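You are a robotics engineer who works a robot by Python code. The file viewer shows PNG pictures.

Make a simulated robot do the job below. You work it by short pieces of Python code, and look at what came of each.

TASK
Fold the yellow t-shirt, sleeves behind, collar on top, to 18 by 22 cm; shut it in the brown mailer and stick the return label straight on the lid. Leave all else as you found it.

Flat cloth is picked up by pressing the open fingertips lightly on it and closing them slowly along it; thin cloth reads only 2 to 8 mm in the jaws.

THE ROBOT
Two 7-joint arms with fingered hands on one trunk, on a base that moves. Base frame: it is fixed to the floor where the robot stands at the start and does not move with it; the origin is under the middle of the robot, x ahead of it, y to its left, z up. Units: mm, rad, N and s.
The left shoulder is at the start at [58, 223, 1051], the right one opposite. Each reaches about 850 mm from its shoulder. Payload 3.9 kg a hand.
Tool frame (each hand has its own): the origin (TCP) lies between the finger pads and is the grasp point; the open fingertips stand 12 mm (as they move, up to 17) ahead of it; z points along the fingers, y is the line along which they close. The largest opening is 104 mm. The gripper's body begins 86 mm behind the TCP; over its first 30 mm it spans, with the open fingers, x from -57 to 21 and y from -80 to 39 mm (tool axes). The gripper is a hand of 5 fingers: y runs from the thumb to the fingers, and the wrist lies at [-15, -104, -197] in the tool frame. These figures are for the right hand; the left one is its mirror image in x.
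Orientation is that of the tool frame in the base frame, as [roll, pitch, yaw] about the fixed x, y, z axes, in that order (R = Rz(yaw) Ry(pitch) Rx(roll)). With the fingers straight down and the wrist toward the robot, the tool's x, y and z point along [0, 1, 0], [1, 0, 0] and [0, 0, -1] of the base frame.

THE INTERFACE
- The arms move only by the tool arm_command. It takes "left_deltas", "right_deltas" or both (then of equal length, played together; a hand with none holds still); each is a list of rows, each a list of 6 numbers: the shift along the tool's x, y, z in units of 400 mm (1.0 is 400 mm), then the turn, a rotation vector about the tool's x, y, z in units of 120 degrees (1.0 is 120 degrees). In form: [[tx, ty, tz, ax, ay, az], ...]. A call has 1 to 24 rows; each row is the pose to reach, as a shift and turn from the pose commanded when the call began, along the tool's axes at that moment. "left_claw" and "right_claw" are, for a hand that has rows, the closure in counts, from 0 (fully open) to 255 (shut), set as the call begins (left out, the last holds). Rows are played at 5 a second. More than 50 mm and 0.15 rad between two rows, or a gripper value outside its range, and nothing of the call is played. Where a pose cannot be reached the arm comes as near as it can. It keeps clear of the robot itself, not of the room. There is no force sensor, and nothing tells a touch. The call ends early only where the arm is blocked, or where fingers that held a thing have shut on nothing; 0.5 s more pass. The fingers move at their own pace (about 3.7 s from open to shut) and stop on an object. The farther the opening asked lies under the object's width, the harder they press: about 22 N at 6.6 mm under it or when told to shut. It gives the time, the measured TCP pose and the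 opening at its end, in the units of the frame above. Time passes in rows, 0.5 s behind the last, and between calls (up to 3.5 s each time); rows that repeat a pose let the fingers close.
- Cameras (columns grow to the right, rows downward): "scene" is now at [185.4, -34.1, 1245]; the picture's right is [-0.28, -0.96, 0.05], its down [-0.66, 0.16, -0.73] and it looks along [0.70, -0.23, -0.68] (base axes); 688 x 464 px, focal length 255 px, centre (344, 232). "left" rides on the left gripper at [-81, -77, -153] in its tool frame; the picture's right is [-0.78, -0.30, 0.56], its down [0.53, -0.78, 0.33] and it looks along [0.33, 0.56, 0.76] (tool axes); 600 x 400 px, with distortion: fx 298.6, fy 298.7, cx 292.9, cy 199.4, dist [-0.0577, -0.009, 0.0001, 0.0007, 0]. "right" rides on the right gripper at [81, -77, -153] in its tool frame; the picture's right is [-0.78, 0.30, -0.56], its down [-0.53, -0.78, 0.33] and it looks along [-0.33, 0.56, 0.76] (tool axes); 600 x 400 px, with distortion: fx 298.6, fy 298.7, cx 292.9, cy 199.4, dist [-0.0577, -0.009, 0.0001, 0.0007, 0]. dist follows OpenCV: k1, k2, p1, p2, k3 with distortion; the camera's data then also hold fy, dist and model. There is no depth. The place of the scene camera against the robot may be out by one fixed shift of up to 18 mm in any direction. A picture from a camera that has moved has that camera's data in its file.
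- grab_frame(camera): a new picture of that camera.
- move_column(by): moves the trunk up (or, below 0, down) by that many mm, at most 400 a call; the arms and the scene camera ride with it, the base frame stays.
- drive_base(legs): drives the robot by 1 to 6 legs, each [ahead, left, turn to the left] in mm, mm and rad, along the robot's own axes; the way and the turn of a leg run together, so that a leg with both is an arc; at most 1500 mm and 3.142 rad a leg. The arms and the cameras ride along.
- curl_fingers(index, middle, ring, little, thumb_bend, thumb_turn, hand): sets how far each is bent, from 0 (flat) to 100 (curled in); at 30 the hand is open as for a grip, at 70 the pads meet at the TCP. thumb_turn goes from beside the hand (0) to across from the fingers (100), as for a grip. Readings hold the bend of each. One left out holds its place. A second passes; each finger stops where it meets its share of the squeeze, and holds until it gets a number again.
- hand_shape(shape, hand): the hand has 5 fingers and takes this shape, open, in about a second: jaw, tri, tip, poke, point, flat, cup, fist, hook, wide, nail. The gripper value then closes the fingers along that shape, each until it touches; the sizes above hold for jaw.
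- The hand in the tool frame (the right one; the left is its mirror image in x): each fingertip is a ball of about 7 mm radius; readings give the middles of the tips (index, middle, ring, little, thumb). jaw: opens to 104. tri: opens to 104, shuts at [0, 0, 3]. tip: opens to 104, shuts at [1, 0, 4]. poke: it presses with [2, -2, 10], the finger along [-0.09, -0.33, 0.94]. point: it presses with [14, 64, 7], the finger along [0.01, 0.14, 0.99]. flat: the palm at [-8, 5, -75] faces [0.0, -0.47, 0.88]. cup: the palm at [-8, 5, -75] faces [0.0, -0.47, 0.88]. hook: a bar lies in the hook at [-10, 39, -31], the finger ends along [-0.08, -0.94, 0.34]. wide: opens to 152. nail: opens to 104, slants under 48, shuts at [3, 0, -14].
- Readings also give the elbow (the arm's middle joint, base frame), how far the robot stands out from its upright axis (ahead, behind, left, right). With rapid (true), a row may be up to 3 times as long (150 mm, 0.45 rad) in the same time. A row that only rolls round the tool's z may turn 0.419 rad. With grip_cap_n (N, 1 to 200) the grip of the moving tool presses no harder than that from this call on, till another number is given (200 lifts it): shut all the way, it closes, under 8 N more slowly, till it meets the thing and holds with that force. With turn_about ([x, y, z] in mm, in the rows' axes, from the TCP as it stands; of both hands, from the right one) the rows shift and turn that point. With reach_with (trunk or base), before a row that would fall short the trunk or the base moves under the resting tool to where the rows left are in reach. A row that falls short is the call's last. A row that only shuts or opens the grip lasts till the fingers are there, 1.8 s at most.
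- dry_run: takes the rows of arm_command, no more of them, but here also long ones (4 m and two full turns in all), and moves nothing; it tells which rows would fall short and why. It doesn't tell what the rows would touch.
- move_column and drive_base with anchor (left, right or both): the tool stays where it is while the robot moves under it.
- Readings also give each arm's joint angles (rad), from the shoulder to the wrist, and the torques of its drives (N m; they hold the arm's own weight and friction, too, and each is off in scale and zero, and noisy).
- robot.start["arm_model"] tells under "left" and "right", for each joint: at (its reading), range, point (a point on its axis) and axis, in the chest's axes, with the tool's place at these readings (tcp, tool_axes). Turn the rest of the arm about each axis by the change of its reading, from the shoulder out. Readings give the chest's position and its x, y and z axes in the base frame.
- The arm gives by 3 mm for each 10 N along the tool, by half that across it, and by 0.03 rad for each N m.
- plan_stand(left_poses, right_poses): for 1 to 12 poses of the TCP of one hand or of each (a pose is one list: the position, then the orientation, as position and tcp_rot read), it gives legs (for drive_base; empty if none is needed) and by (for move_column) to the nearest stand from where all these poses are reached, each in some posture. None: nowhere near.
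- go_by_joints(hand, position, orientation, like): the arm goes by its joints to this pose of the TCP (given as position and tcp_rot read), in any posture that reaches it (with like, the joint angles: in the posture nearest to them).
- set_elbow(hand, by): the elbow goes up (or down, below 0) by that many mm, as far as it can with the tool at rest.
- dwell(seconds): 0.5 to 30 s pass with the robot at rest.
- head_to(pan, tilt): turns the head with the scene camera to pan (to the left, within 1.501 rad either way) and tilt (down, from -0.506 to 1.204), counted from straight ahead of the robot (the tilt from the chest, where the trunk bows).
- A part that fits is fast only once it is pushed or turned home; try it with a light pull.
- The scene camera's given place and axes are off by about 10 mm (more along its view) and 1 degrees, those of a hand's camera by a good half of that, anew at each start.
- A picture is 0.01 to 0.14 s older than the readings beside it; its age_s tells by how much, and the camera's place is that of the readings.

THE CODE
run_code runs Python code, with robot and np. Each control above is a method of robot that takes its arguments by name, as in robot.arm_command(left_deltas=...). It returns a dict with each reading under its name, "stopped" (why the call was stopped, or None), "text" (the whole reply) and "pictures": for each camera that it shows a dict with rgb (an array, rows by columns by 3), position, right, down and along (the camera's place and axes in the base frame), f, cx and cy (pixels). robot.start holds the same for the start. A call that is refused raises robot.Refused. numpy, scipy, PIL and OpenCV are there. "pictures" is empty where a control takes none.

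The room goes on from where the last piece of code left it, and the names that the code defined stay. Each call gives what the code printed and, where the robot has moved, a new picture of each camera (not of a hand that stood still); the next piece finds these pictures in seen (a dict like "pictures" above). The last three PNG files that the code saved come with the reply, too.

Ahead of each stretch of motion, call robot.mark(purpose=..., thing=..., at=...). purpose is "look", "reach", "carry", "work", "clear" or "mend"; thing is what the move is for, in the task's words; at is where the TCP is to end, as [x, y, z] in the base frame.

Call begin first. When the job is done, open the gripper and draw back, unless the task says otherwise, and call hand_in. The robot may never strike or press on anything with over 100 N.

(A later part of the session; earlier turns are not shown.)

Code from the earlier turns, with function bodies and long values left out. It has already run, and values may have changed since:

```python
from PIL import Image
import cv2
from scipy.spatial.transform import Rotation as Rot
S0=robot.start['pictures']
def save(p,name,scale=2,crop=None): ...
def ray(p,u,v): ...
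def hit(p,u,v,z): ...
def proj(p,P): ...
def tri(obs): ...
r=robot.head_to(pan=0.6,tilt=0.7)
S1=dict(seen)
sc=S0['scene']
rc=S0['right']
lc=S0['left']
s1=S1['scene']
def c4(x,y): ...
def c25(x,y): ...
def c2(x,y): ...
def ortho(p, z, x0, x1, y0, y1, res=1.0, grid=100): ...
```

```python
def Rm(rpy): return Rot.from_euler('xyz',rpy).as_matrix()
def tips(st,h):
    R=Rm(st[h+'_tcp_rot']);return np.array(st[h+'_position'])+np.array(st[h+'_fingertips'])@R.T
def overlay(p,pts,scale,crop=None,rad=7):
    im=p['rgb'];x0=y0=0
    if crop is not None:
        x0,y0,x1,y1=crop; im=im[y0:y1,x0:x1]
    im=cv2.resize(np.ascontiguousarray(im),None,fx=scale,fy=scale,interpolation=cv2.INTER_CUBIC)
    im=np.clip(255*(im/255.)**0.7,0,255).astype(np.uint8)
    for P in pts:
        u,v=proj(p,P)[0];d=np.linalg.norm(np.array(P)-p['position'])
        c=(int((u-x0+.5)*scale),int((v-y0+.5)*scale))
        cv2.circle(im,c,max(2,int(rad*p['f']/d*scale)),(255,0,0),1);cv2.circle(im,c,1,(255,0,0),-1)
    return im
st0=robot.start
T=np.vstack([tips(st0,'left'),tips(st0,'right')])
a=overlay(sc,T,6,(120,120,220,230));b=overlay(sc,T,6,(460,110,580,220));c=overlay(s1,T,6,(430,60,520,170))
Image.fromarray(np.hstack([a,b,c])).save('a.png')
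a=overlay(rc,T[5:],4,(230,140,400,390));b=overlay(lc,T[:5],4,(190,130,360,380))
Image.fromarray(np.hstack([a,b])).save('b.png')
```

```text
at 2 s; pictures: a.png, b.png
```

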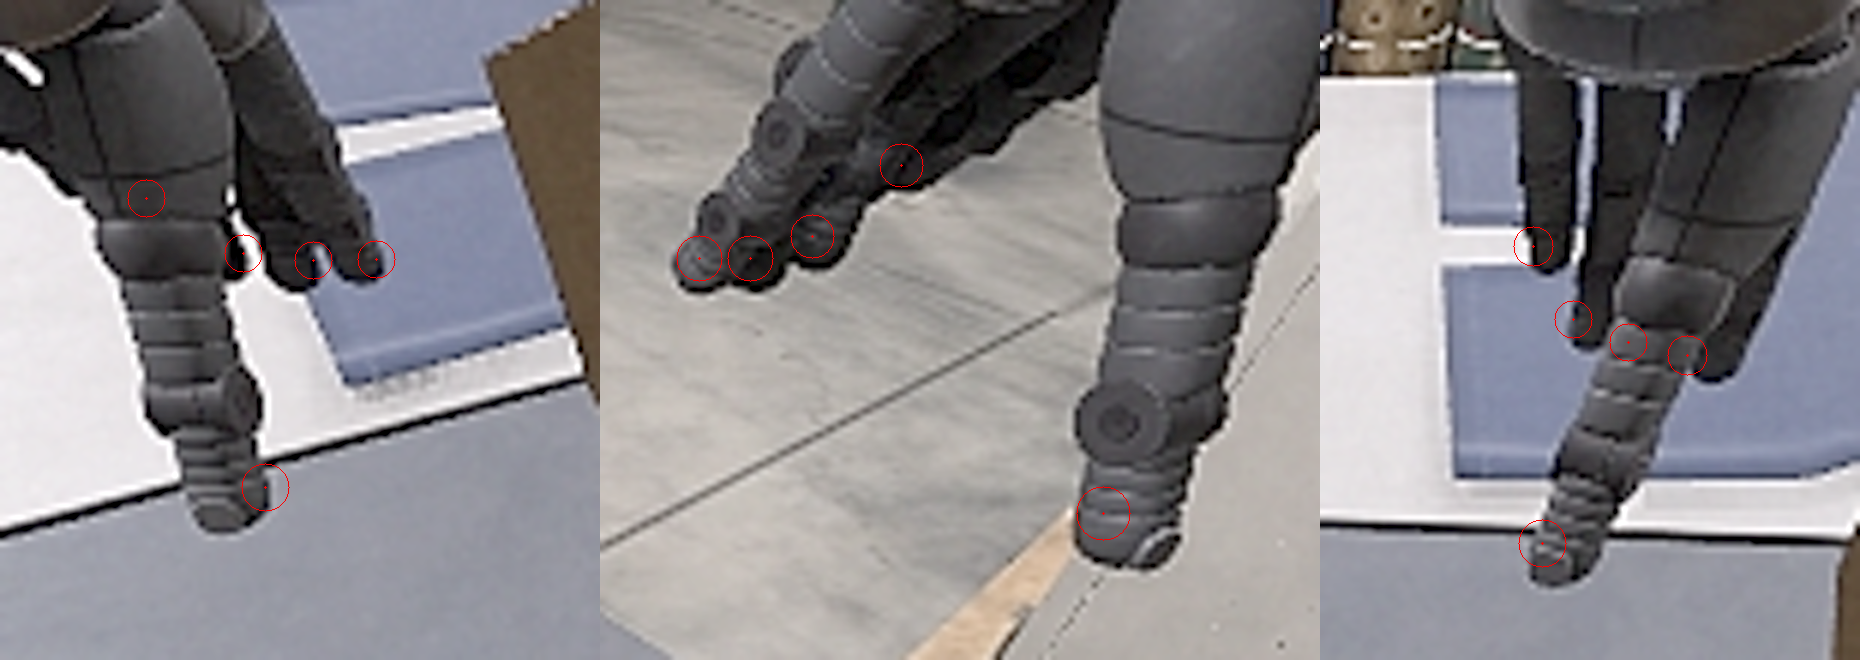

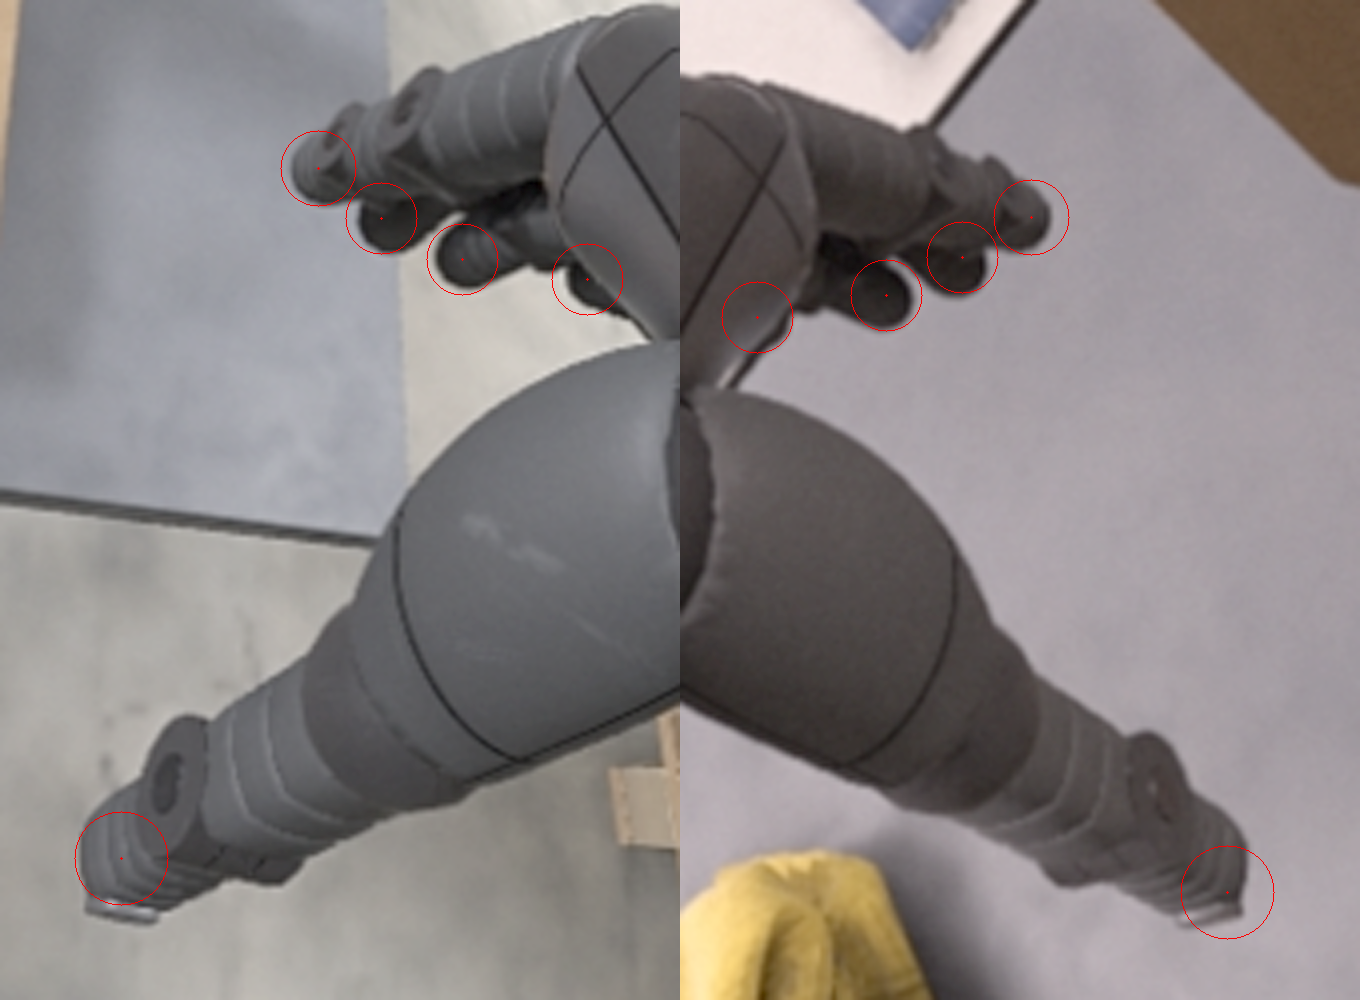

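```python
from scipy.optimize import least_squares
CAL={'scene':np.zeros(9),'left':np.zeros(6),'right':np.zeros(6)}
def tag(p,name,heading=0.0):
    q=dict(p);q['name']=name;q['heading']=heading;return q
def fix(p,cal=None):
    cal=cal or CAL;c=cal[p['name']]
    R=np.stack([p['right'],p['down'],p['along']],1)
    U,_,Vt=np.linalg.svd(R);R=U@Vt
    pos=np.array(p['position'],float)+R@c[:3]
    if len(c)>6: pos=pos+Rot.from_euler('z',p['heading']).apply(c[6:9])
    R=R@Rot.from_rotvec(c[3:6]).as_matrix()
    q=dict(p);q.update(position=pos,right=R[:,0],down=R[:,1],along=R[:,2]);return q
sc=tag(S0['scene'],'scene');rc=tag(S0['right'],'right');lc=tag(S0['left'],'left');s1=tag(S1['scene'],'scene')
def cc(x,y,s,x0,y0,xo=0): return (x0+(x-xo+.5)/s-.5,y0+(y+.5)/s-.5)
TL=tips(st0,'left');TR=tips(st0,'right')
KN=[ # known points: picture, uv, point, sigma
 (sc,cc(358,260,6,120,120),TL[0],1),(sc,cc(291,268,6,120,120),TL[1],1),(sc,cc(228,497,6,120,120),TL[4],1.5),
 (sc,cc(699,267,6,460,110,600),TR[0],1),(sc,cc(752,268,6,460,110,600),TR[1],1),(sc,cc(813,246,6,460,110,600),TR[2],1),(sc,cc(1127,528,6,460,110,600),TR[4],2),
 (s1,cc(1548,255,6,430,60,1320),TL[3],1),(s1,cc(1590,329,6,430,60,1320),TL[2],1),(s1,cc(1714,360,6,430,60,1320),TL[0],1),(s1,cc(1563,550,6,430,60,1320),TL[4],1.5),
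 (rc,cc(324,169,4,230,140),TR[0],1),(rc,cc(390,220,4,230,140),TR[1],1),(rc,cc(469,257,4,230,140),TR[2],1),(rc,cc(126,860,4,230,140),TR[4],2),
 (lc,cc(1019,216,4,190,130,680),TL[0],1),(lc,cc(954,262,4,190,130,680),TL[1],1),(lc,cc(881,294,4,190,130,680),TL[2],1),(lc,cc(1203,876,4,190,130,680),TL[4],3)]
SH={'FRtop':[(sc,c4(910,735)),(rc,c25(570,503))],
'FRbot':[(sc,c4(888,808)),(rc,c25(533,536))],
'BRtop':[(sc,c4(648,538)),(rc,c25(600,186))],
'BLin':[(sc,c4(313,742)),(rc,c25(149,80)),(lc,c25(1095,463))],
'BLtop':[(sc,c4(255,676)),(lc,c25(1040,447)),(s1,c2(1045,403))],
'FLtop':[(sc,c4(457,972)),(s1,c2(1108,626))],
'FLbot':[(sc,c4(462,1056)),(s1,c2(1070,664))],
'notch':[(sc,c4(706,853)),(rc,c25(290,446)),(s1,c2(1362,678))],
'Lflap':[(sc,c4(45,320)),(lc,c25(706,258)),(s1,c2(1093,178))],
'spot':[(sc,c4(394,774)),(rc,c25(206,168)),(lc,c25(1237,462))],
'spotlid':[(sc,c4(250,371)),(lc,c25(975,104))],
'pants':[(sc,cc(345,385,6,120,120)),(lc,c25(619,355)),(s1,cc(1456,478,6,430,60,1320))]}
def bundle(KN,SH,extra=None):
    names=list(SH);X0=np.array([tri([(fix(p),*uv) for p,uv in SH[n]])[0] for n in names])
    def un(x): return {'scene':x[:9]*np.array([1,1,1,1e-3,1e-3,1e-3,1,1,1]),'left':x[9:15]*np.array([1,1,1,1e-3,1e-3,1e-3]),'right':x[15:21]*np.array([1,1,1,1e-3,1e-3,1e-3])}
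    sig=np.array([6,6,10,12,12,12,9,9,9]+[3,3,4,7,7,7]*2,float)
    def res(x):
        cal=un(x);X=x[21:].reshape(-1,3);out=[x[:21]/sig];cache={}
        def F(p):
            if id(p) not in cache: cache[id(p)]=fix(p,cal)
            return cache[id(p)]
        for p,uv,P,s in KN: out.append((proj(F(p),P)[0]-uv)/s)
        for n,P in zip(names,X):
            for p,uv in SH[n]: out.append((proj(F(p),P)[0]-uv)/0.7)
        if extra: out.append(np.atleast_1d(extra(dict(zip(names,X)))))
        return np.concatenate(out)
    r=least_squares(res,np.concatenate([np.zeros(21),X0.ravel()]),loss='soft_l1')
    print('rms',np.sqrt(np.mean(r.fun**2)),'max',np.abs(r.fun).max());print(r.x[:9],r.x[9:15],r.x[15:21])
    return un(r.x),dict(zip(names,r.x[21:].reshape(-1,3)))
CAL,PT=bundle(KN,SH,lambda D:[(D['FRbot'][2]-D['FLbot'][2])/1,(D['FRbot'][2]+3-D['spot'][2])/1.5,(D['BLin'][2]-D['spot'][2])/2,(D['FRtop'][2]-D['FLtop'][2])/1])
for k,v in PT.items(): print(k,v)
```

```text
rms 1.1081864458330082 max 8.697718327800743
[ 8.66 -2.17 11.59 15.69 -7.63 -5.78 -4.91  3.3  -1.1 ] [  2.44  -0.9  -13.06  -1.79   3.45  -4.25] [-1.14 -0.87  0.31 -3.4   0.13  5.15]
FRtop [ 549.95 -330.62  858.81]
FRbot [ 547.69 -330.41  801.23]
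BRtop [ 770.62 -243.79  864.95]
BLin [673.68   2.44 808.13]
BLtop [667.7   20.93 868.59]
FLtop [452.37 -60.44 858.69]
FLbot [446.47 -59.56 801.34]
notch [ 498.77 -195.88  851.35]
Lflap [ 652.84   63.31 1073.63]
spot [640.09 -49.76 803.75]
spotlid [ 678.12  -10.84 1037.73]
pants [975.08 248.57 803.04]
at 2 s; pictures: none, as the robot has not moved
```

```python
SH.pop('BLin');SH['BLtop']=[(sc,c4(255,676)),(s1,c2(1045,403))]
CAL={'scene':np.zeros(9),'left':np.zeros(6),'right':np.zeros(6)}
CAL,PT=bundle(KN,SH,lambda D:[(D['FRbot'][2]-D['FLbot'][2])/1,(D['FRbot'][2]+3-D['spot'][2])/1.5,(D['FRtop'][2]-D['FLtop'][2])/1,(D['BLtop'][2]-D['FLtop'][2])/2,(D['BRtop'][2]-D['FLtop'][2])/2])
for k,v in PT.items(): print(k,v,[ (proj(fix(p),v)[0]-uv).round(1).tolist() for p,uv in SH[k]])
for p,uv,P,s in KN: print(p['name'],proj(fix(p),P)[0]-uv)
```

```text
rms 0.6279747960502228 max 2.997673526072464
[ 8.14 -2.17 11.52 15.26 -7.24 -5.95 -4.82  2.99 -1.04] [  2.62  -0.84 -11.99  -1.51   2.15  -2.52] [-0.62 -0.6  -0.19 -2.22 -2.54  3.11]
FRtop [ 547.73 -329.24  861.82] [[-0.5, -0.4], [0.0, 0.4]]
FRbot [ 547.76 -329.97  800.28] [[-0.7, 0.3], [0.3, 0.2]]
BRtop [ 772.56 -242.74  862.7 ] [[-0.6, 0.3], [0.2, 0.2]]
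BLtop [677.12  19.94 861.68] [[-0.2, -0.1], [0.1, 0.2]]
FLtop [450.   -59.82 861.81] [[-0.5, 0.4], [0.5, -0.2]]
FLbot [446.86 -59.94 800.42] [[0.6, -0.2], [-0.4, -0.0]]
notch [ 497.56 -195.37  852.59] [[1.3, -0.2], [-0.1, -0.2], [-0.2, 0.1]]
Lflap [ 652.06   63.29 1073.84] [[-0.4, 0.3], [0.3, -0.2], [-0.4, -0.7]]
spot [640.51 -48.78 802.43] [[-0.1, 0.1], [-0.2, -0.3], [0.2, -0.2]]
spotlid [ 678.07  -10.39 1037.29] [[-0.1, 0.1], [0.0, -0.0]]
pants [976.03 248.92 802.41] [[0.4, -0.2], [-0.2, 0.2], [-0.1, 0.1]]
scene [-0.2   0.77]
scene [ 0.44 -0.42]
scene [ 0.6 -1. ]
scene [ 0.64 -0.04]
scene [ 0.46 -0.08]
scene [ 0.99 -0.01]
scene [-1.36 -0.45]
scene [ 0.85 -0.09]
scene [ 0.69 -0.03]
scene [-0.35  0.93]
scene [0.31 0.65]
right [ 0.14 -0.2 ]
right [-0.68 -0.4 ]
right [-0.26  0.44]
right [ 1.31 -0.19]
left [-0.12  1.68]
left [-0.31 -0.43]
left [-0.19  0.52]
left [-2.05 -5.71]
at 2 s; pictures: none, as the robot has not moved
```

```python
ZT=800.
F0=fix(sc);F1=fix(s1);FR=fix(rc);FL=fix(lc)
pf=[hit(F0,*c2(985,467),ZT),hit(F0,*c2(305,925),ZT),hit(F1,*c2(404,609),ZT),hit(F1,*c2(1375,826),ZT),hit(FR,*c25(0,567),ZT),hit(FR,*c25(810,685),ZT)]
pf=np.array(pf);print(pf)
k=np.polyfit(pf[:,1],pf[:,0],1);TH=-np.arctan(k[0]);print(np.degrees(TH))
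RT=Rot.from_euler('z',TH).as_matrix()
print(pf@RT)
print('back',np.array([hit(F0,*c2(0,483),ZT),hit(F1,*c2(585,288),ZT),hit(F1,*c2(1030,301),ZT),hit(FR,*c25(802,112),ZT)])@RT)
for k_,v in PT.items(): print(k_,v@RT)
def toT(p):
    q=dict(p)
    for k in ('position','right','down','along'): q[k]=np.array(p[k])@RT
    return q
Image.fromarray(ortho(toT(F1),ZT,200,1100,-500,900,1.2)).save('a.png')
Image.fromarray(ortho(toT(FR),ZT,200,1100,-900,100,1.2)).save('b.png')
```

```text
[[ 560.79 -576.58  800.  ]
 [ 289.92  158.2   800.  ]
 [ 182.05  457.33  800.  ]
 [ 433.65 -228.06  800.  ]
 [ 394.84 -119.24  800.  ]
 [ 558.41 -560.48  800.  ]]
20.240581974314484
[[ 326.68 -734.99  800.  ]
 [ 326.74   48.13  800.  ]
 [ 329.03  366.1   800.  ]
 [ 327.97 -364.01  800.  ]
 [ 329.21 -248.48  800.  ]
 [ 330.02 -719.06  800.  ]]
back [[ 945.71  270.45  800.  ]
 [ 941.15  427.    800.  ]
 [ 952.5  -274.28  800.  ]
 [ 952.03 -736.35  800.  ]]
FRtop [ 400.01 -498.4   861.82]
FRbot [ 399.78 -499.1   800.28]
BRtop [ 640.88 -495.03  862.7 ]
BLtop [ 642.2  -215.55  861.68]
FLtop [ 401.51 -211.81  861.81]
FLbot [ 398.53 -210.83  800.42]
notch [ 399.24 -355.44  852.59]
Lflap [ 633.69 -166.21 1073.84]
spot [ 584.08 -267.36  802.43]
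spotlid [ 632.6  -244.33 1037.29]
pants [1001.87 -104.12  802.41]
at 2 s; pictures: a.png, b.png
```

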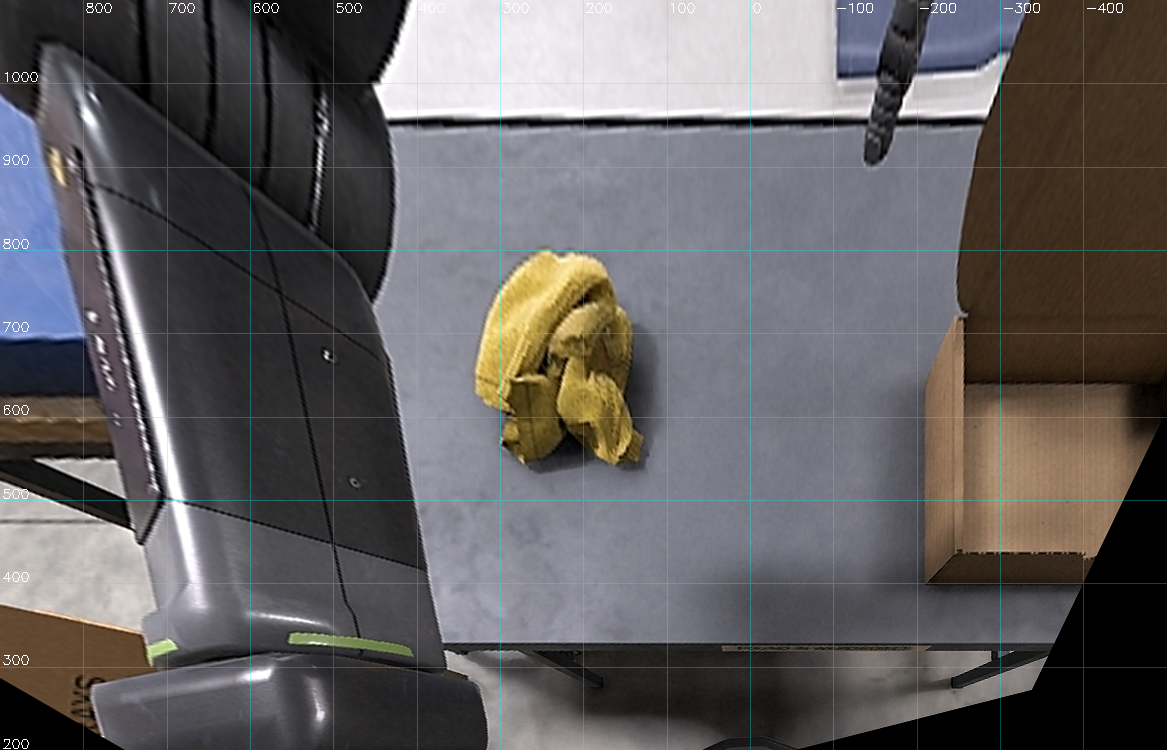

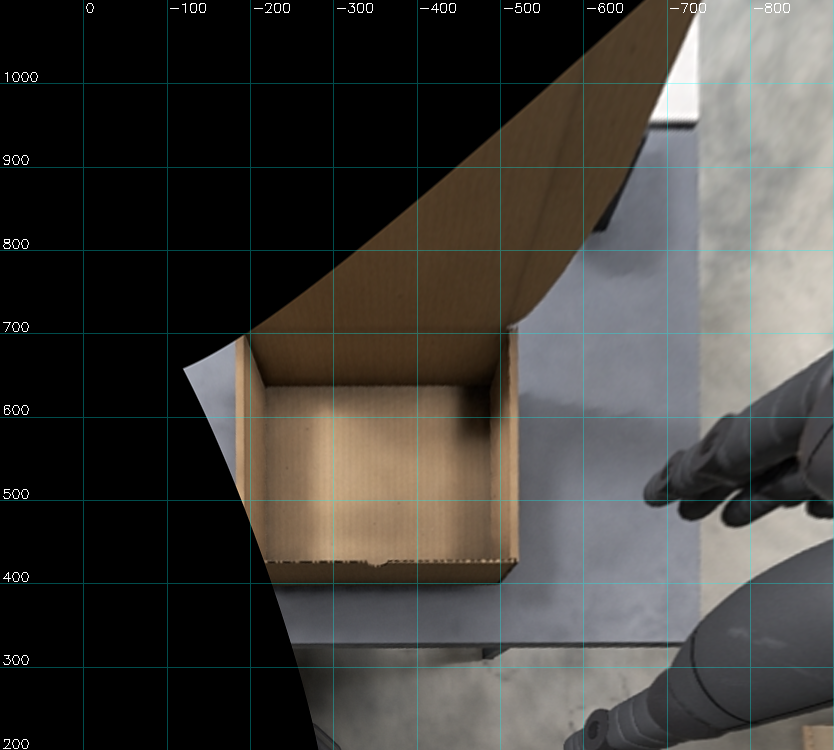

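```python
LAST=dict(r)
def T2B(p): return RT@np.array(p,float)
def B2T(p): return np.array(p,float)@RT
def upd(r):
    global LAST
    LAST=dict(LAST);LAST.update({k:v for k,v in r.items() if k!='pictures'})
    if r.get('stopped'): print('STOPPED:',r['stopped'])
    return r
def leg_to(XY,hd):
    x,y,h=LAST['robot x, y, heading'];D=T2B([*XY,0])-np.array([x,y,0]);th=hd-h
    v=Rot.from_euler('z',-h-th/2).apply(D)
    if abs(th)>1e-4: v*= (th/2)/np.sin(th/2)
    return [float(v[0]),float(v[1]),float(th)]
lg=leg_to([15,170],TH);print(lg)
robot.mark(purpose='reach',thing='yellow t-shirt',at=T2B([608,288,1024]).round().tolist())
r=upd(robot.drive_base(legs=[lg]));print(r['text'])
r=upd(robot.head_to(pan=0.0,tilt=0.75))
```

```text
[-12.877534734756061, 169.68530141763378, 0.3572647979716021]
time: 3.5
left_position: [471.2, 485.8, 1023.6]
left_tcp_rot: [-3.14, 0.0, 1.925]
left_grip_width: 103.6
left_shape: jaw
left_bend: [30.0, 30.0, 30.0, 30.0, 30.0, 97.0]
left_fingertips: [[-5.2, 57.5, 3.8], [11.2, 59.4, 3.5], [27.6, 59.8, -0.3], [42.9, 57.3, -19.4], [0.3, -58.3, 1.9]]
left_joint angles: [1.824, 0.513, -1.145, 1.59, 1.089, -1.695, 0.942]
left_joint torques: [21.84, -0.92, 5.74, -0.14, -0.39, 0.32, -0.03]
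left_elbow: [158.0, 635.0, 1085.0]
right_position: [469.4, -4.8, 1083.3]
right_tcp_rot: [-3.14, 0.0, 1.925]
right_grip_width: 103.6
right_shape: jaw
right_bend: [30.0, 30.0, 30.0, 30.0, 30.0, 97.0]
right_fingertips: [[6.0, 58.3, 2.7], [-10.9, 59.0, 4.6], [-28.0, 58.9, 0.2], [-42.8, 56.5, -18.4], [-0.5, -59.4, 2.1]]
right_joint angles: [2.199, 1.306, -1.262, 2.019, -1.557, 1.71, -2.435]
right_joint torques: [8.76, -3.32, 4.77, -3.5, -0.35, -0.56, -0.09]
right_elbow: [281.0, -282.0, 1103.0]
trunk travel left (down, up): [-176.0, 216.0]
robot x, y, heading: [-40.2, 169.0, 0.354]
stands out: [670.0, 420.0, 440.0, 600.0]
chest position: [-24.5, 175.1, 1057.3]
chest axes: [[0.9248, 0.3416, -0.1675], [-0.3465, 0.9381, 0.0001], [0.1571, 0.0579, 0.9859]]
head pan, tilt: [0.6, 0.698]
at 5 s; pictures: scene, right, left
```

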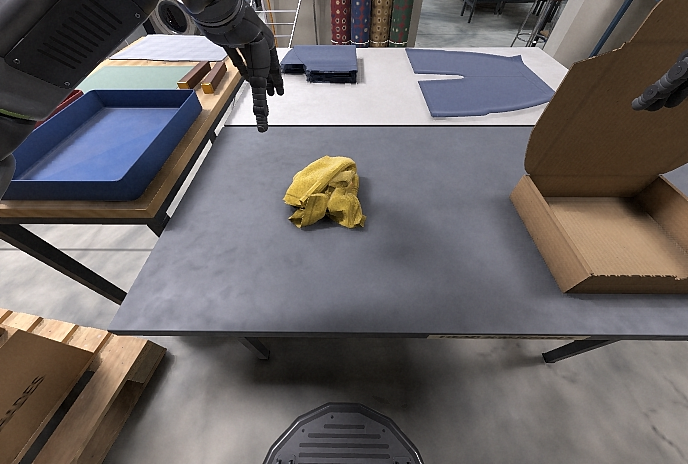

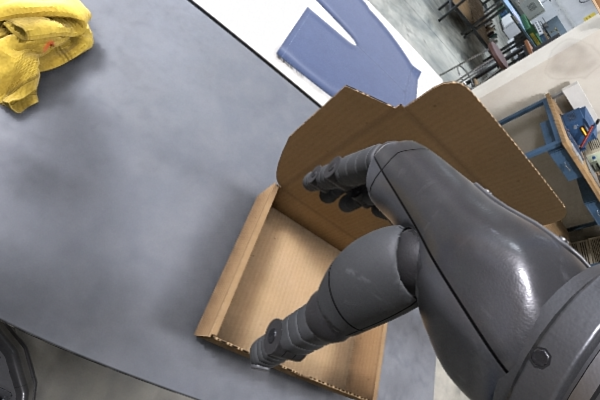

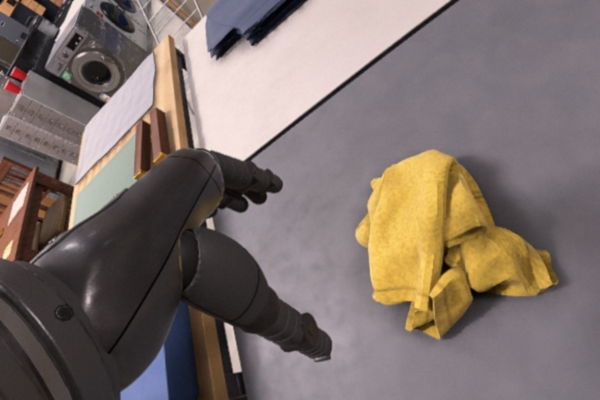

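```python
def snap(names=('scene','left','right'),fresh=False):
    out={}
    for n in names:
        p=robot.grab_frame(camera=n)['pictures'][n] if fresh else seen[n]
        out[n]=tag(p,n,LAST['robot x, y, heading'][2])
    return out
def TF(p): return toT(fix(p))
def avgsnap(n,k=6):
    ps=[robot.grab_frame(camera=n)['pictures'][n] for _ in range(k)]
    p=dict(ps[0]);p['rgb']=np.mean([q['rgb'].astype(float) for q in ps],0).round().astype(np.uint8)
    return tag(p,n,LAST['robot x, y, heading'][2])
P2=snap()
def zoom(p,name,crop,scale,gamma=1.0,ticks=True):
    x0,y0,x1,y1=crop
    im=cv2.resize(np.ascontiguousarray(p['rgb'][y0:y1,x0:x1]),None,fx=scale,fy=scale,interpolation=cv2.INTER_LANCZOS4)
    if gamma!=1: im=np.clip(255*(im/255.)**gamma,0,255).astype(np.uint8)
    if ticks:
        stp=10 if scale>=6 else 20 if scale>=3 else 50
        for u in range(-(-x0//stp)*stp,x1,stp):
            c=int((u-x0+.5)*scale);cv2.line(im,(c,0),(c,8),(0,255,255),1);cv2.putText(im,str(u),(c-12,20),0,0.4,(0,255,255),1)
        for v in range(-(-y0//stp)*stp,y1,stp):
            c=int((v-y0+.5)*scale);cv2.line(im,(0,c),(8,c),(0,255,255),1);cv2.putText(im,str(v),(10,c+4),0,0.4,(0,255,255),1)
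    if name: Image.fromarray(im).save(name)
    return im
zoom(P2['left'],'a.png',(340,130,580,360),5)
zoom(P2['right'],'b.png',(0,0,120,130),7)
zoom(P2['scene'],'c.png',(270,145,380,240),9)
```

```text
at 5 s; pictures: a.png, b.png, c.png
```

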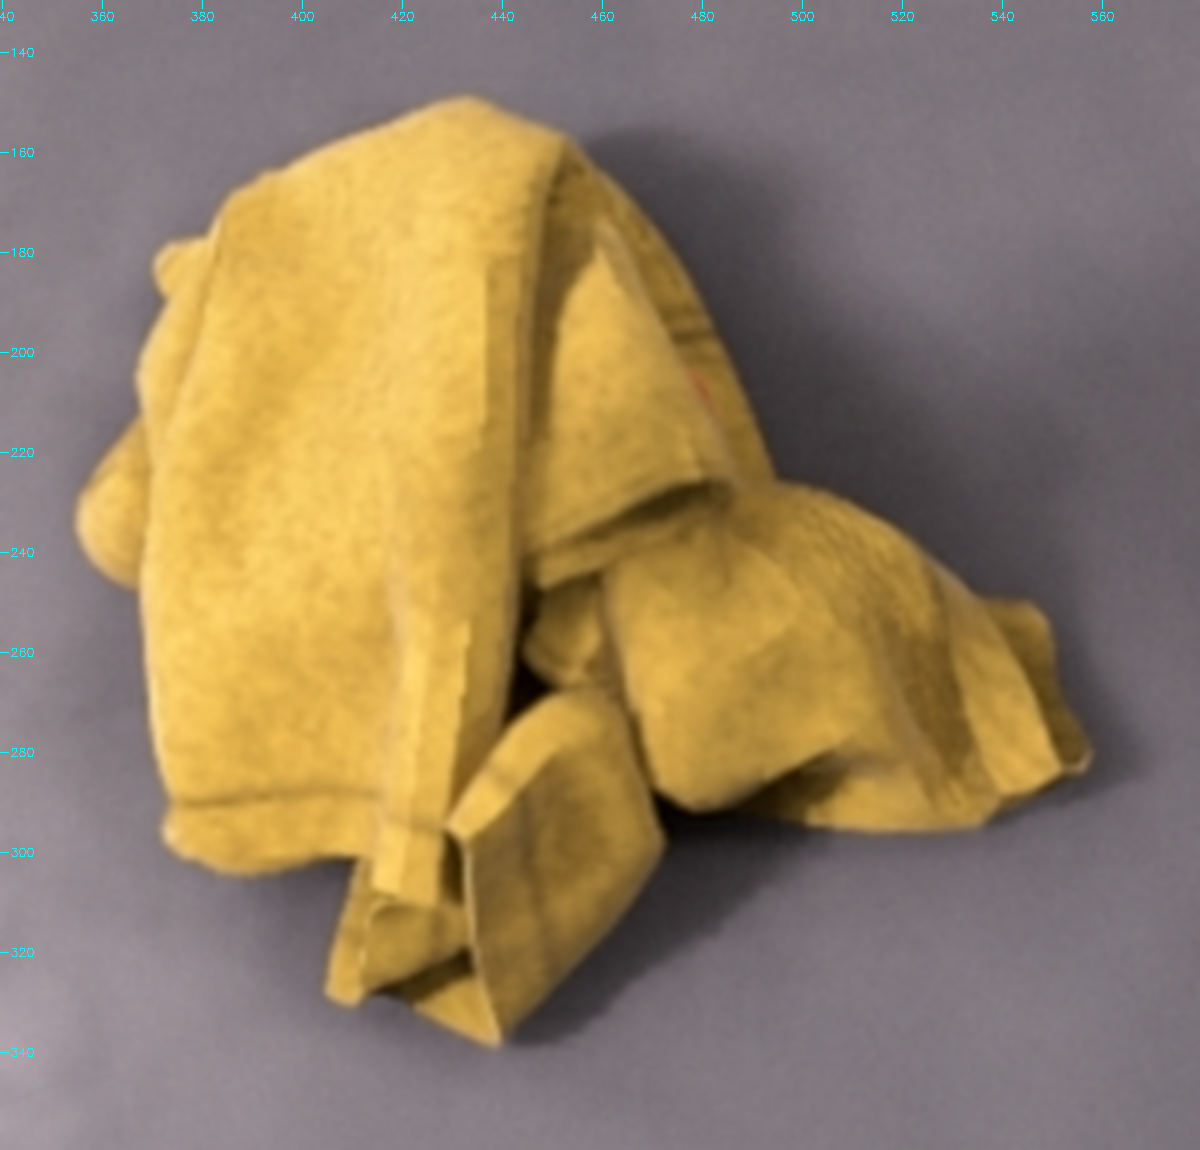

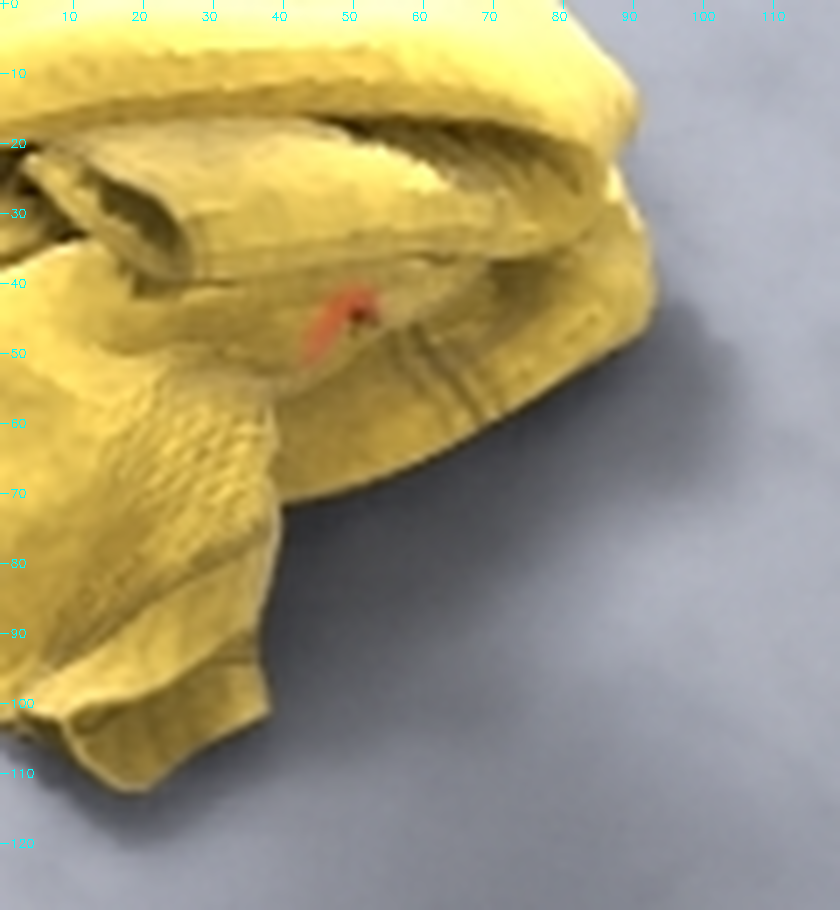

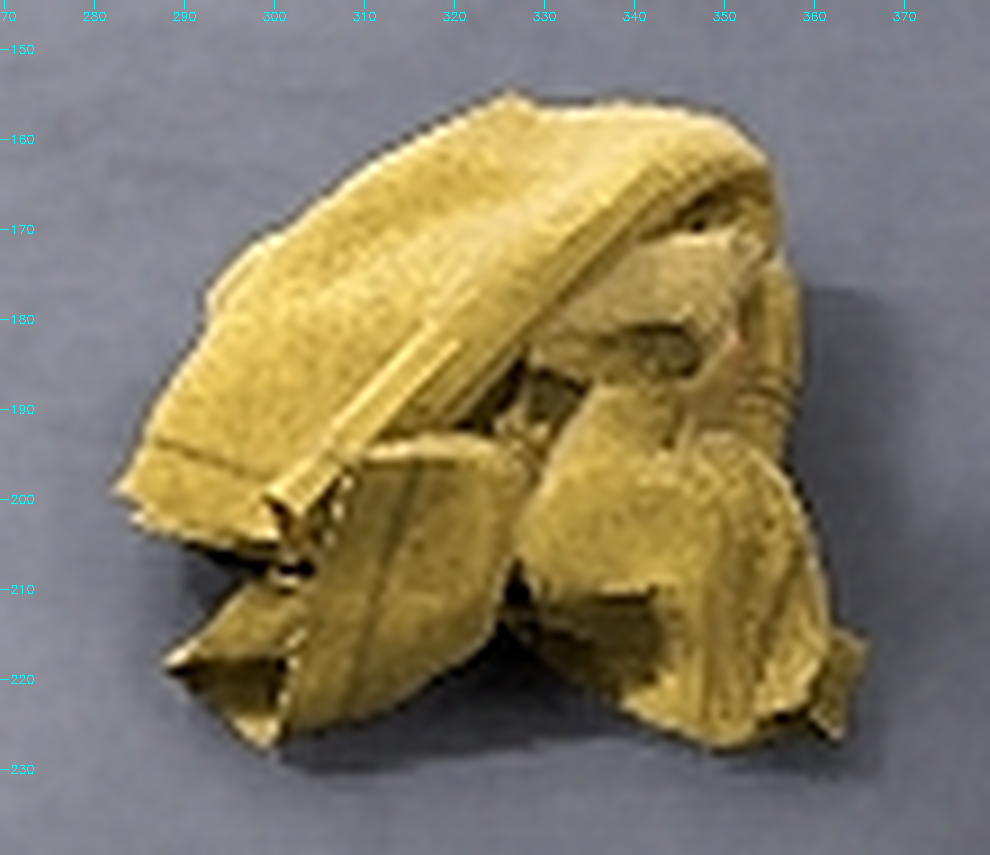

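```python
A={k:TF(v) for k,v in P2.items()}
for k in A: print(k,A[k]['position'])
def t3(A,**kw):
    X,e=tri([(A[k],*uv) for k,uv in kw.items()]);return X.round(1),e
print('strip end L',t3(A,left=(414.5,307),scene=(299,199)))
print('strip end R',t3(A,left=(427,310),scene=(303,201)))
print('strip start',t3(A,left=(433,255),scene=(320.5,182.5)))
print('hem left stitch',t3(A,left=(373,290),scene=(286,193)))
print('hem left end',t3(A,left=(372,297),scene=(282,199)))
print('piece top',t3(A,left=(429,294),scene=(307,196)))
print('piece bottom',t3(A,left=(439.5,338),scene=(300,227.5)))
print('piece left',t3(A,left=(407,329),scene=(288,218)))
print('right tip',t3(A,left=(557,283),scene=(363,227),right=(19,112)))
print('right tip2',t3(A,left=(548,251),scene=(365.5,216),right=(38,101)))
print('red',t3(A,left=(480,208),scene=(351,183),right=(45,47)))
print('peak',t3(A,left=(433,149),scene=(326.5,155)))
Image.fromarray(ortho(A['scene'],ZT,200,1100,-500,900,1.2)).save('a.png')
Image.fromarray(ortho(A['left'],ZT+40,480,820,50,400,0.35,50)).save('b.png')
```

```text
scene [ 199.24  166.48 1218.61]
left [ 527.14  203.76 1184.65]
right [ 362.31  -86.52 1235.7 ]
strip end L (array([569.7, 263.9, 855. ]), [1.5, 1.5])
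strip end R (array([562.1, 254.4, 856.9]), [1.1, 1.1])
strip start (array([603.6, 221.5, 869. ]), [1.3, 1.3])
hem left stitch (array([607.2, 300.2, 836.4]), [2.3, 2.3])
hem left end (array([603.9, 310.3, 821.3]), [1.3, 1.3])
piece top (array([574.2, 246.1, 858.9]), [0.1, 0.1])
piece bottom (array([536.7, 264.9, 804.2]), [1.3, 1.3])
piece left (array([557.6, 291.8, 810.5]), [1.0, 1.0])
right tip (array([540.9, 133.7, 801.6]), [4.8, 2.5, 3.1])
right tip2 (array([568.9, 125.7, 805.5]), [1.4, 0.7, 1.1])
red (array([628.4, 157.6, 842.6]), [1.9, 3.1, 4.1])
peak (array([680.6, 188.6, 892.5]), [23.8, 23.8])
at 5 s; pictures: a.png, b.png
```

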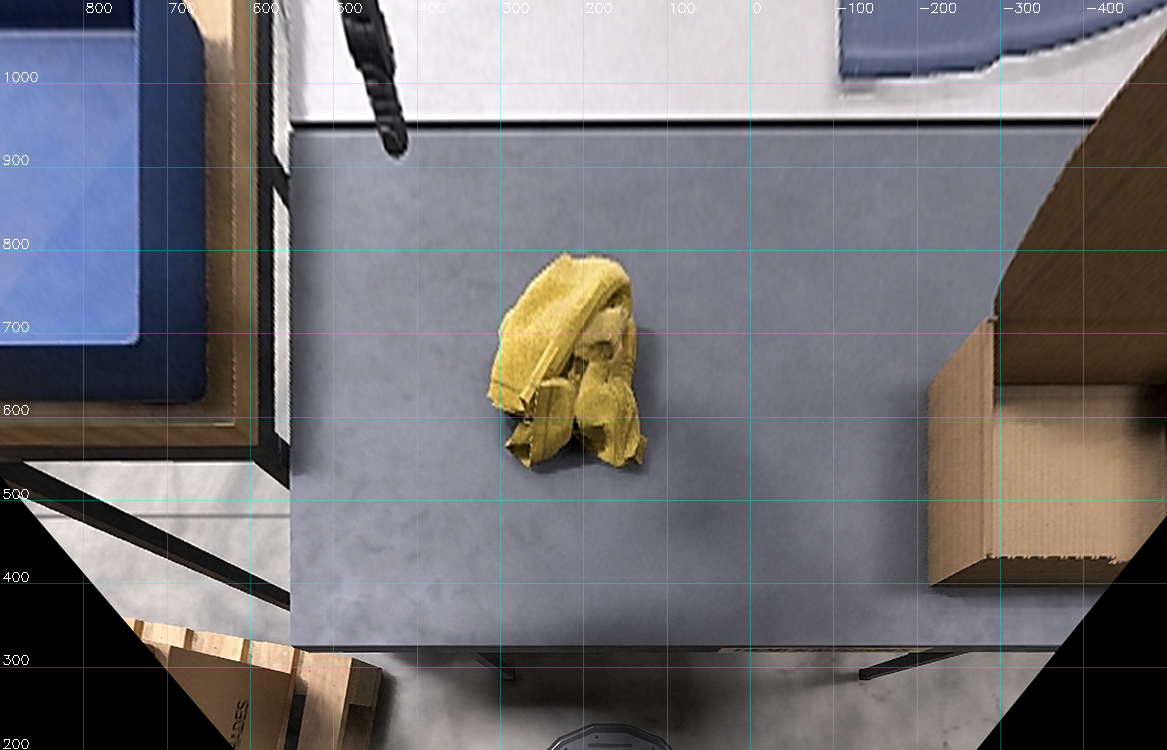

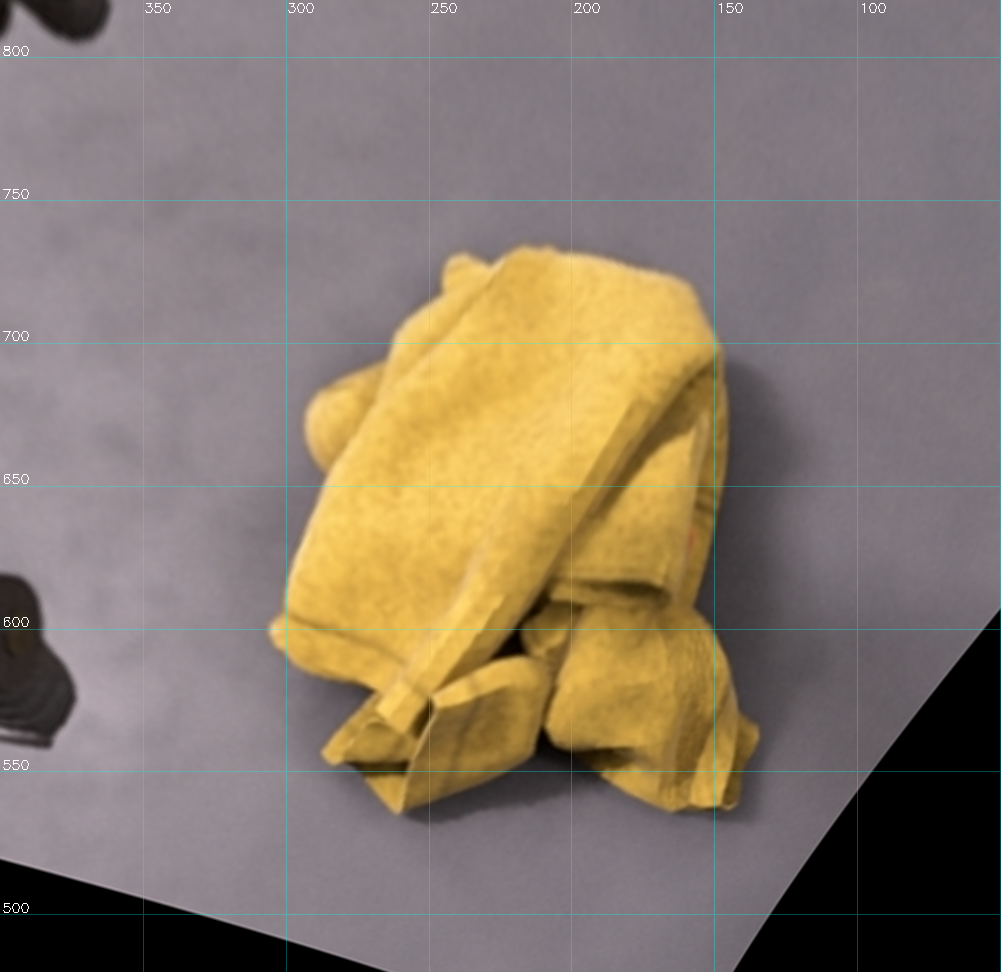

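```python
from scipy.interpolate import PchipInterpolator, CubicHermiteSpline
print('piece far end',t3(A,left=(460,268),scene=(322,193.5)))
print('mid corner',t3(A,left=(447,245),scene=(328,184),right=(4,22)))
print('mid corner2',t3(A,left=(485,229),scene=(346,185),right=(26,39)))
RD=np.array([[0,1,0],[1,0,0],[0,0,-1.]]).T
def ori(yaw=0,pitch=0,roll=0,spin=0):
    # table frame; pitch>0 tilts the fingers forward (along the yawed heading), roll>0 tilts them to the left; spin about tool z
    return Rot.from_euler('z',yaw,degrees=True).as_matrix()@Rot.from_euler('y',-pitch,degrees=True).as_matrix()@Rot.from_euler('x',roll,degrees=True).as_matrix()@RD@Rot.from_euler('z',spin,degrees=True).as_matrix()
def meas(h): return B2T(LAST[h+'_position']),RT.T@Rm(LAST[h+'_tcp_rot'])
CMD={}
def sync(*hs):
    for h in hs or ('left','right'): CMD[h]=meas(h)
sync()
def claw(w): return int(np.clip(round(255*(1-w/104.)),0,255))
def plan(W,v=35,w=0.11,nmin=2,start=None):
    # W: {hand:[(pos,R or None),...]} same count; v may be a list per segment (mm a row)
    hs=list(W);n=len(W[hs[0]]);P={};RV={};R0={}
    for h in hs:
        p0,r0=(start or CMD)[h];R0[h]=r0;ps=[np.array(p0,float)];rs=[r0]
        for p,R in W[h]:
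            ps.append(ps[-1] if p is None else np.array(p,float));rs.append(rs[-1] if R is None else R)
        P[h]=np.array(ps);RV[h]=rs
    vs=np.broadcast_to(v,(n,))
    d=np.array([max(max(np.linalg.norm(P[h][i+1]-P[h][i])/vs[i],Rot.from_matrix(RV[h][i].T@RV[h][i+1]).magnitude()/w) for h in hs) for i in range(n)])
    d=np.maximum(d,0.5);t=np.concatenate([[0],np.cumsum(d)])
    N=max(nmin,int(np.ceil(t[-1]+1)))
    while True:
        s=np.linspace(0,1,N+1);a=min(0.5,1.5/N)
        vel=np.minimum(1,np.minimum((s[:-1]+s[1:])/2/a,(1-(s[:-1]+s[1:])/2)/a));tt=np.concatenate([[0],np.cumsum(vel)]);tt=tt/tt[-1]*t[-1]
        out={};ok=True
        for h in hs:
            pp=PchipInterpolator(t,P[h])(tt) if n>1 else P[h][0]+np.outer(tt/t[-1],P[h][1]-P[h][0])
            rr=[]
            for x in tt:
                i=min(n-1,max(0,np.searchsorted(t,x)-1));f=(x-t[i])/d[i]
                rr.append(RV[h][i]@Rot.from_rotvec(f*Rot.from_matrix(RV[h][i].T@RV[h][i+1]).as_rotvec()).as_matrix())
            if np.linalg.norm(np.diff(pp,axis=0),axis=1).max()>49 or max(Rot.from_matrix(rr[i].T@rr[i+1]).magnitude() for i in range(N))>0.147: ok=False
            out[h]=list(zip(pp[1:],rr[1:]))
        if ok: return out
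        N+=1
def rows(h,poses,start=None):
    p0,R0=start or CMD[h]
    return [[*map(float,R0.T@(p-p0)/400),*map(float,Rot.from_matrix(R0.T@R).as_rotvec()/np.radians(120))] for p,R in poses]
def state():
    for h in ('left','right'):
        p,R=meas(h);e=p-CMD[h][0]
        print(h,p.round(1),'err',e.round(1),'rot err %.3f'%Rot.from_matrix(CMD[h][1].T@R).magnitude(),'w',LAST[h+'_grip_width'],'q',np.round(LAST[h+'_joint angles'],2),'elb',B2T(LAST[h+'_elbow']).round())
    print('t',LAST['time'],'chest',B2T(LAST['chest position']).round(),LAST['trunk travel left (down, up)'])
def play(pl,cl=None,quiet=False,**kw):
    hs=list(pl);N=len(pl[hs[0]]);k=-(-N//24);sz=-(-N//k)
    for i in range(0,N,sz):
        a=dict(kw)
        for h in hs:
            a[h+'_deltas']=rows(h,pl[h][i:i+sz])
            if cl and h in cl and i==0: a[h+'_claw']=cl[h]
        r=upd(robot.arm_command(**a))
        for h in hs: CMD[h]=pl[h][i:i+sz][-1]
        extra=[l for l in r['text'].split('\n') if not any(l.startswith(s) for s in ('time','left_','right_','trunk tr','robot x','stands','chest','head pan'))]
        if extra: print('NOTE',extra)
        if r.get('stopped') or any(np.linalg.norm(meas(h)[0]-CMD[h][0])>15 for h in hs):
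            print('halted at chunk',i);state();raise RuntimeError('halt')
    if not quiet: state()
    return r
def go(L=None,R=None,cl=None,cr=None,v=35,w=0.11,nmin=2,quiet=False,**kw):
    W={}
    if L is not None: W['left']=L
    if R is not None: W['right']=R
    c={}
    if cl is not None: c['left']=cl
    if cr is not None: c['right']=cr
    return play(plan(W,v,w,nmin),c,quiet,**kw)
def dry(L=None,R=None):
    a={}
    for h,W in (('left',L),('right',R)):
        if W is not None:
            ps=[];cur=CMD[h]
            for p,Rr in W:
                cur=(cur[0] if p is None else np.array(p,float),cur[1] if Rr is None else Rr);ps.append(cur)
            a[h+'_deltas']=rows(h,ps)
    r=robot.dry_run(**a);print(r['text']);return r
def mark(purpose,thing,at): robot.mark(purpose=purpose,thing=thing,at=[float(x) for x in T2B(at).round()])
state()
dry(L=[([607,228,900],ori(30)),([607,228,858],None),([600,300,1000],ori(0)),([560,330,1200],ori(-20,45))])
dry(L=[([607,228,900],ori(45)),([607,228,858],None)])
```

```text
piece far end (array([582.7, 212.3, 858.6]), [4.2, 4.2])
mid corner (array([608.8, 205.7, 859.6]), [1.2, 0.8, 0.8])
mid corner2 (array([605.3, 168.1, 860.4]), [1.4, 0.7, 0.8])
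left [ 610.   291.7 1023.7] err [0. 0. 0.] rot err 0.000 w 103.6 q [ 1.82  0.51 -1.14  1.59  1.09 -1.7   0.94] elb [ 368.  541. 1085.]
right [ 438.5 -168.5 1082.8] err [0. 0. 0.] rot err 0.000 w 103.6 q [ 2.2   1.31 -1.26  2.02 -1.56  1.71 -2.44] elb [ 165. -361. 1103.]
t 4.9 chest [  37.  172. 1057.] [-176.0, 216.0]
every row is in reach
left fingertips at the last pose, as now bent (base frame): [[453.0, 499.0, 1240.0], [454.0, 516.0, 1240.0], [452.0, 533.0, 1243.0], [436.0, 548.0, 1255.0], [370.0, 504.0, 1158.0]]
every row is in reach
left fingertips at the last pose, as now bent (base frame): [[519.0, 475.0, 856.0], [504.0, 483.0, 855.0], [489.0, 491.0, 859.0], [474.0, 494.0, 878.0], [465.0, 371.0, 857.0]]
at 5 s; pictures: scene
```

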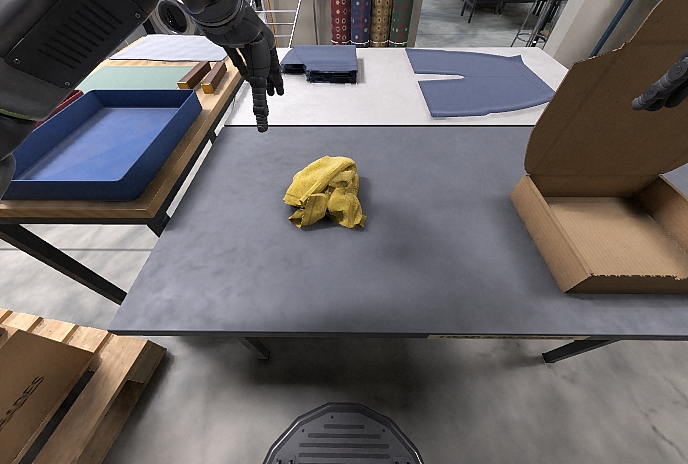

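```python
mark('reach','yellow t-shirt',[611,233,856])
r=go(L=[([611,233,905],ori(42))],R=[([450,20,1000],ori(40))],cl=claw(42),cr=claw(50),v=30)
print(LAST['left_fingertips'],LAST['right_fingertips'])
```

```text
NOTE ["left joints allow a turn about the tool's z of: [3.142, -1.222]", "right joints allow a turn about the tool's z of: [6.109, -0.175]"]
left [609.9 234.  905.8] err [-1.1  1.   0.8] rot err 0.006 w 42.9 q [ 1.83  0.23 -1.53  1.45  1.03 -1.85  1.83] elb [ 397.  453. 1081.]
right [ 448.8   21.8 1000.7] err [-1.2  1.8  0.7] rot err 0.003 w 50.0 q [ 1.99  1.01 -1.32  2.15 -1.51  1.31 -2.63] elb [ 258. -318. 1103.]
t 7.7 chest [  38.  172. 1056.] [-176.0, 216.0]
[[-6.3, 28.3, 3.6], [11.9, 28.1, 3.6], [26.6, 28.4, -0.7], [41.7, 30.7, -11.4], [-0.2, -29.2, 3.0]] [[6.3, 32.0, 3.9], [-11.3, 32.1, 4.1], [-27.0, 33.1, 0.5], [-42.5, 35.3, -11.9], [-0.2, -32.3, 3.0]]
at 8 s; pictures: scene, right, left
```

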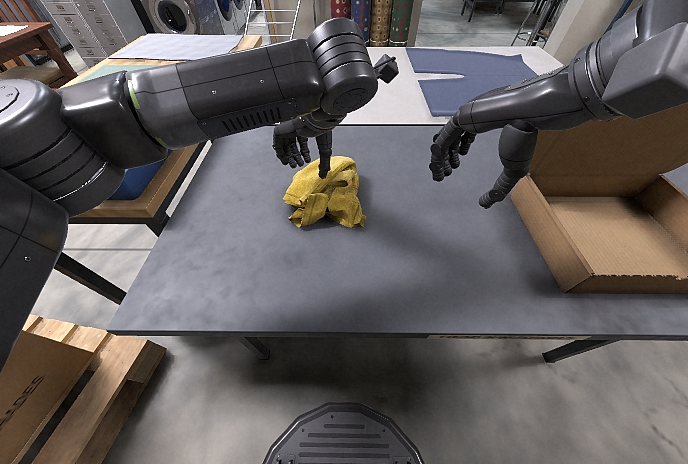

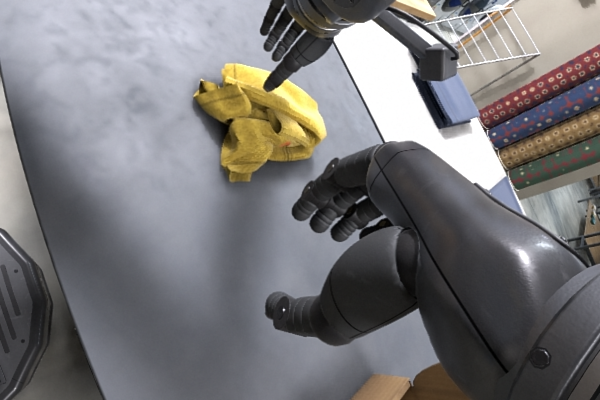

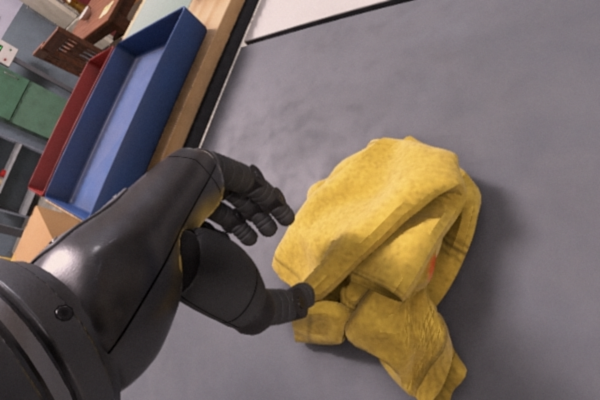

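```python
P3=snap();A3={k:TF(v) for k,v in P3.items()}
def tipsT(h,pos=None,R=None):
    p,Rr=meas(h)
    return (p if pos is None else np.array(pos))+np.array(LAST[h+'_fingertips'])@(Rr if R is None else R).T
def zo(p,name,crop,scale,pts=(),gamma=1.0,rad=0):
    im=zoom(p,None,crop,scale,gamma)
    for i,P in enumerate(pts):
        u,v=proj(p,P)[0];d=np.linalg.norm(np.array(P)-p['position'])
        c=(int((u-crop[0]+.5)*scale),int((v-crop[1]+.5)*scale))
        cv2.circle(im,c,max(3,int(rad*p['f']/d*scale)),(255,0,0),1);cv2.putText(im,str(i),(c[0]+4,c[1]-4),0,0.45,(255,0,0),1)
    if name: Image.fromarray(im).save(name)
    return im
pts=tipsT('left',[611,233,856])
zo(A3['left'],'a.png',(250,120,500,400),4,pts,rad=7)
zo(A3['right'],'b.png',(180,50,340,195),7,pts,rad=7)
```

```text
at 8 s; pictures: a.png, b.png
```

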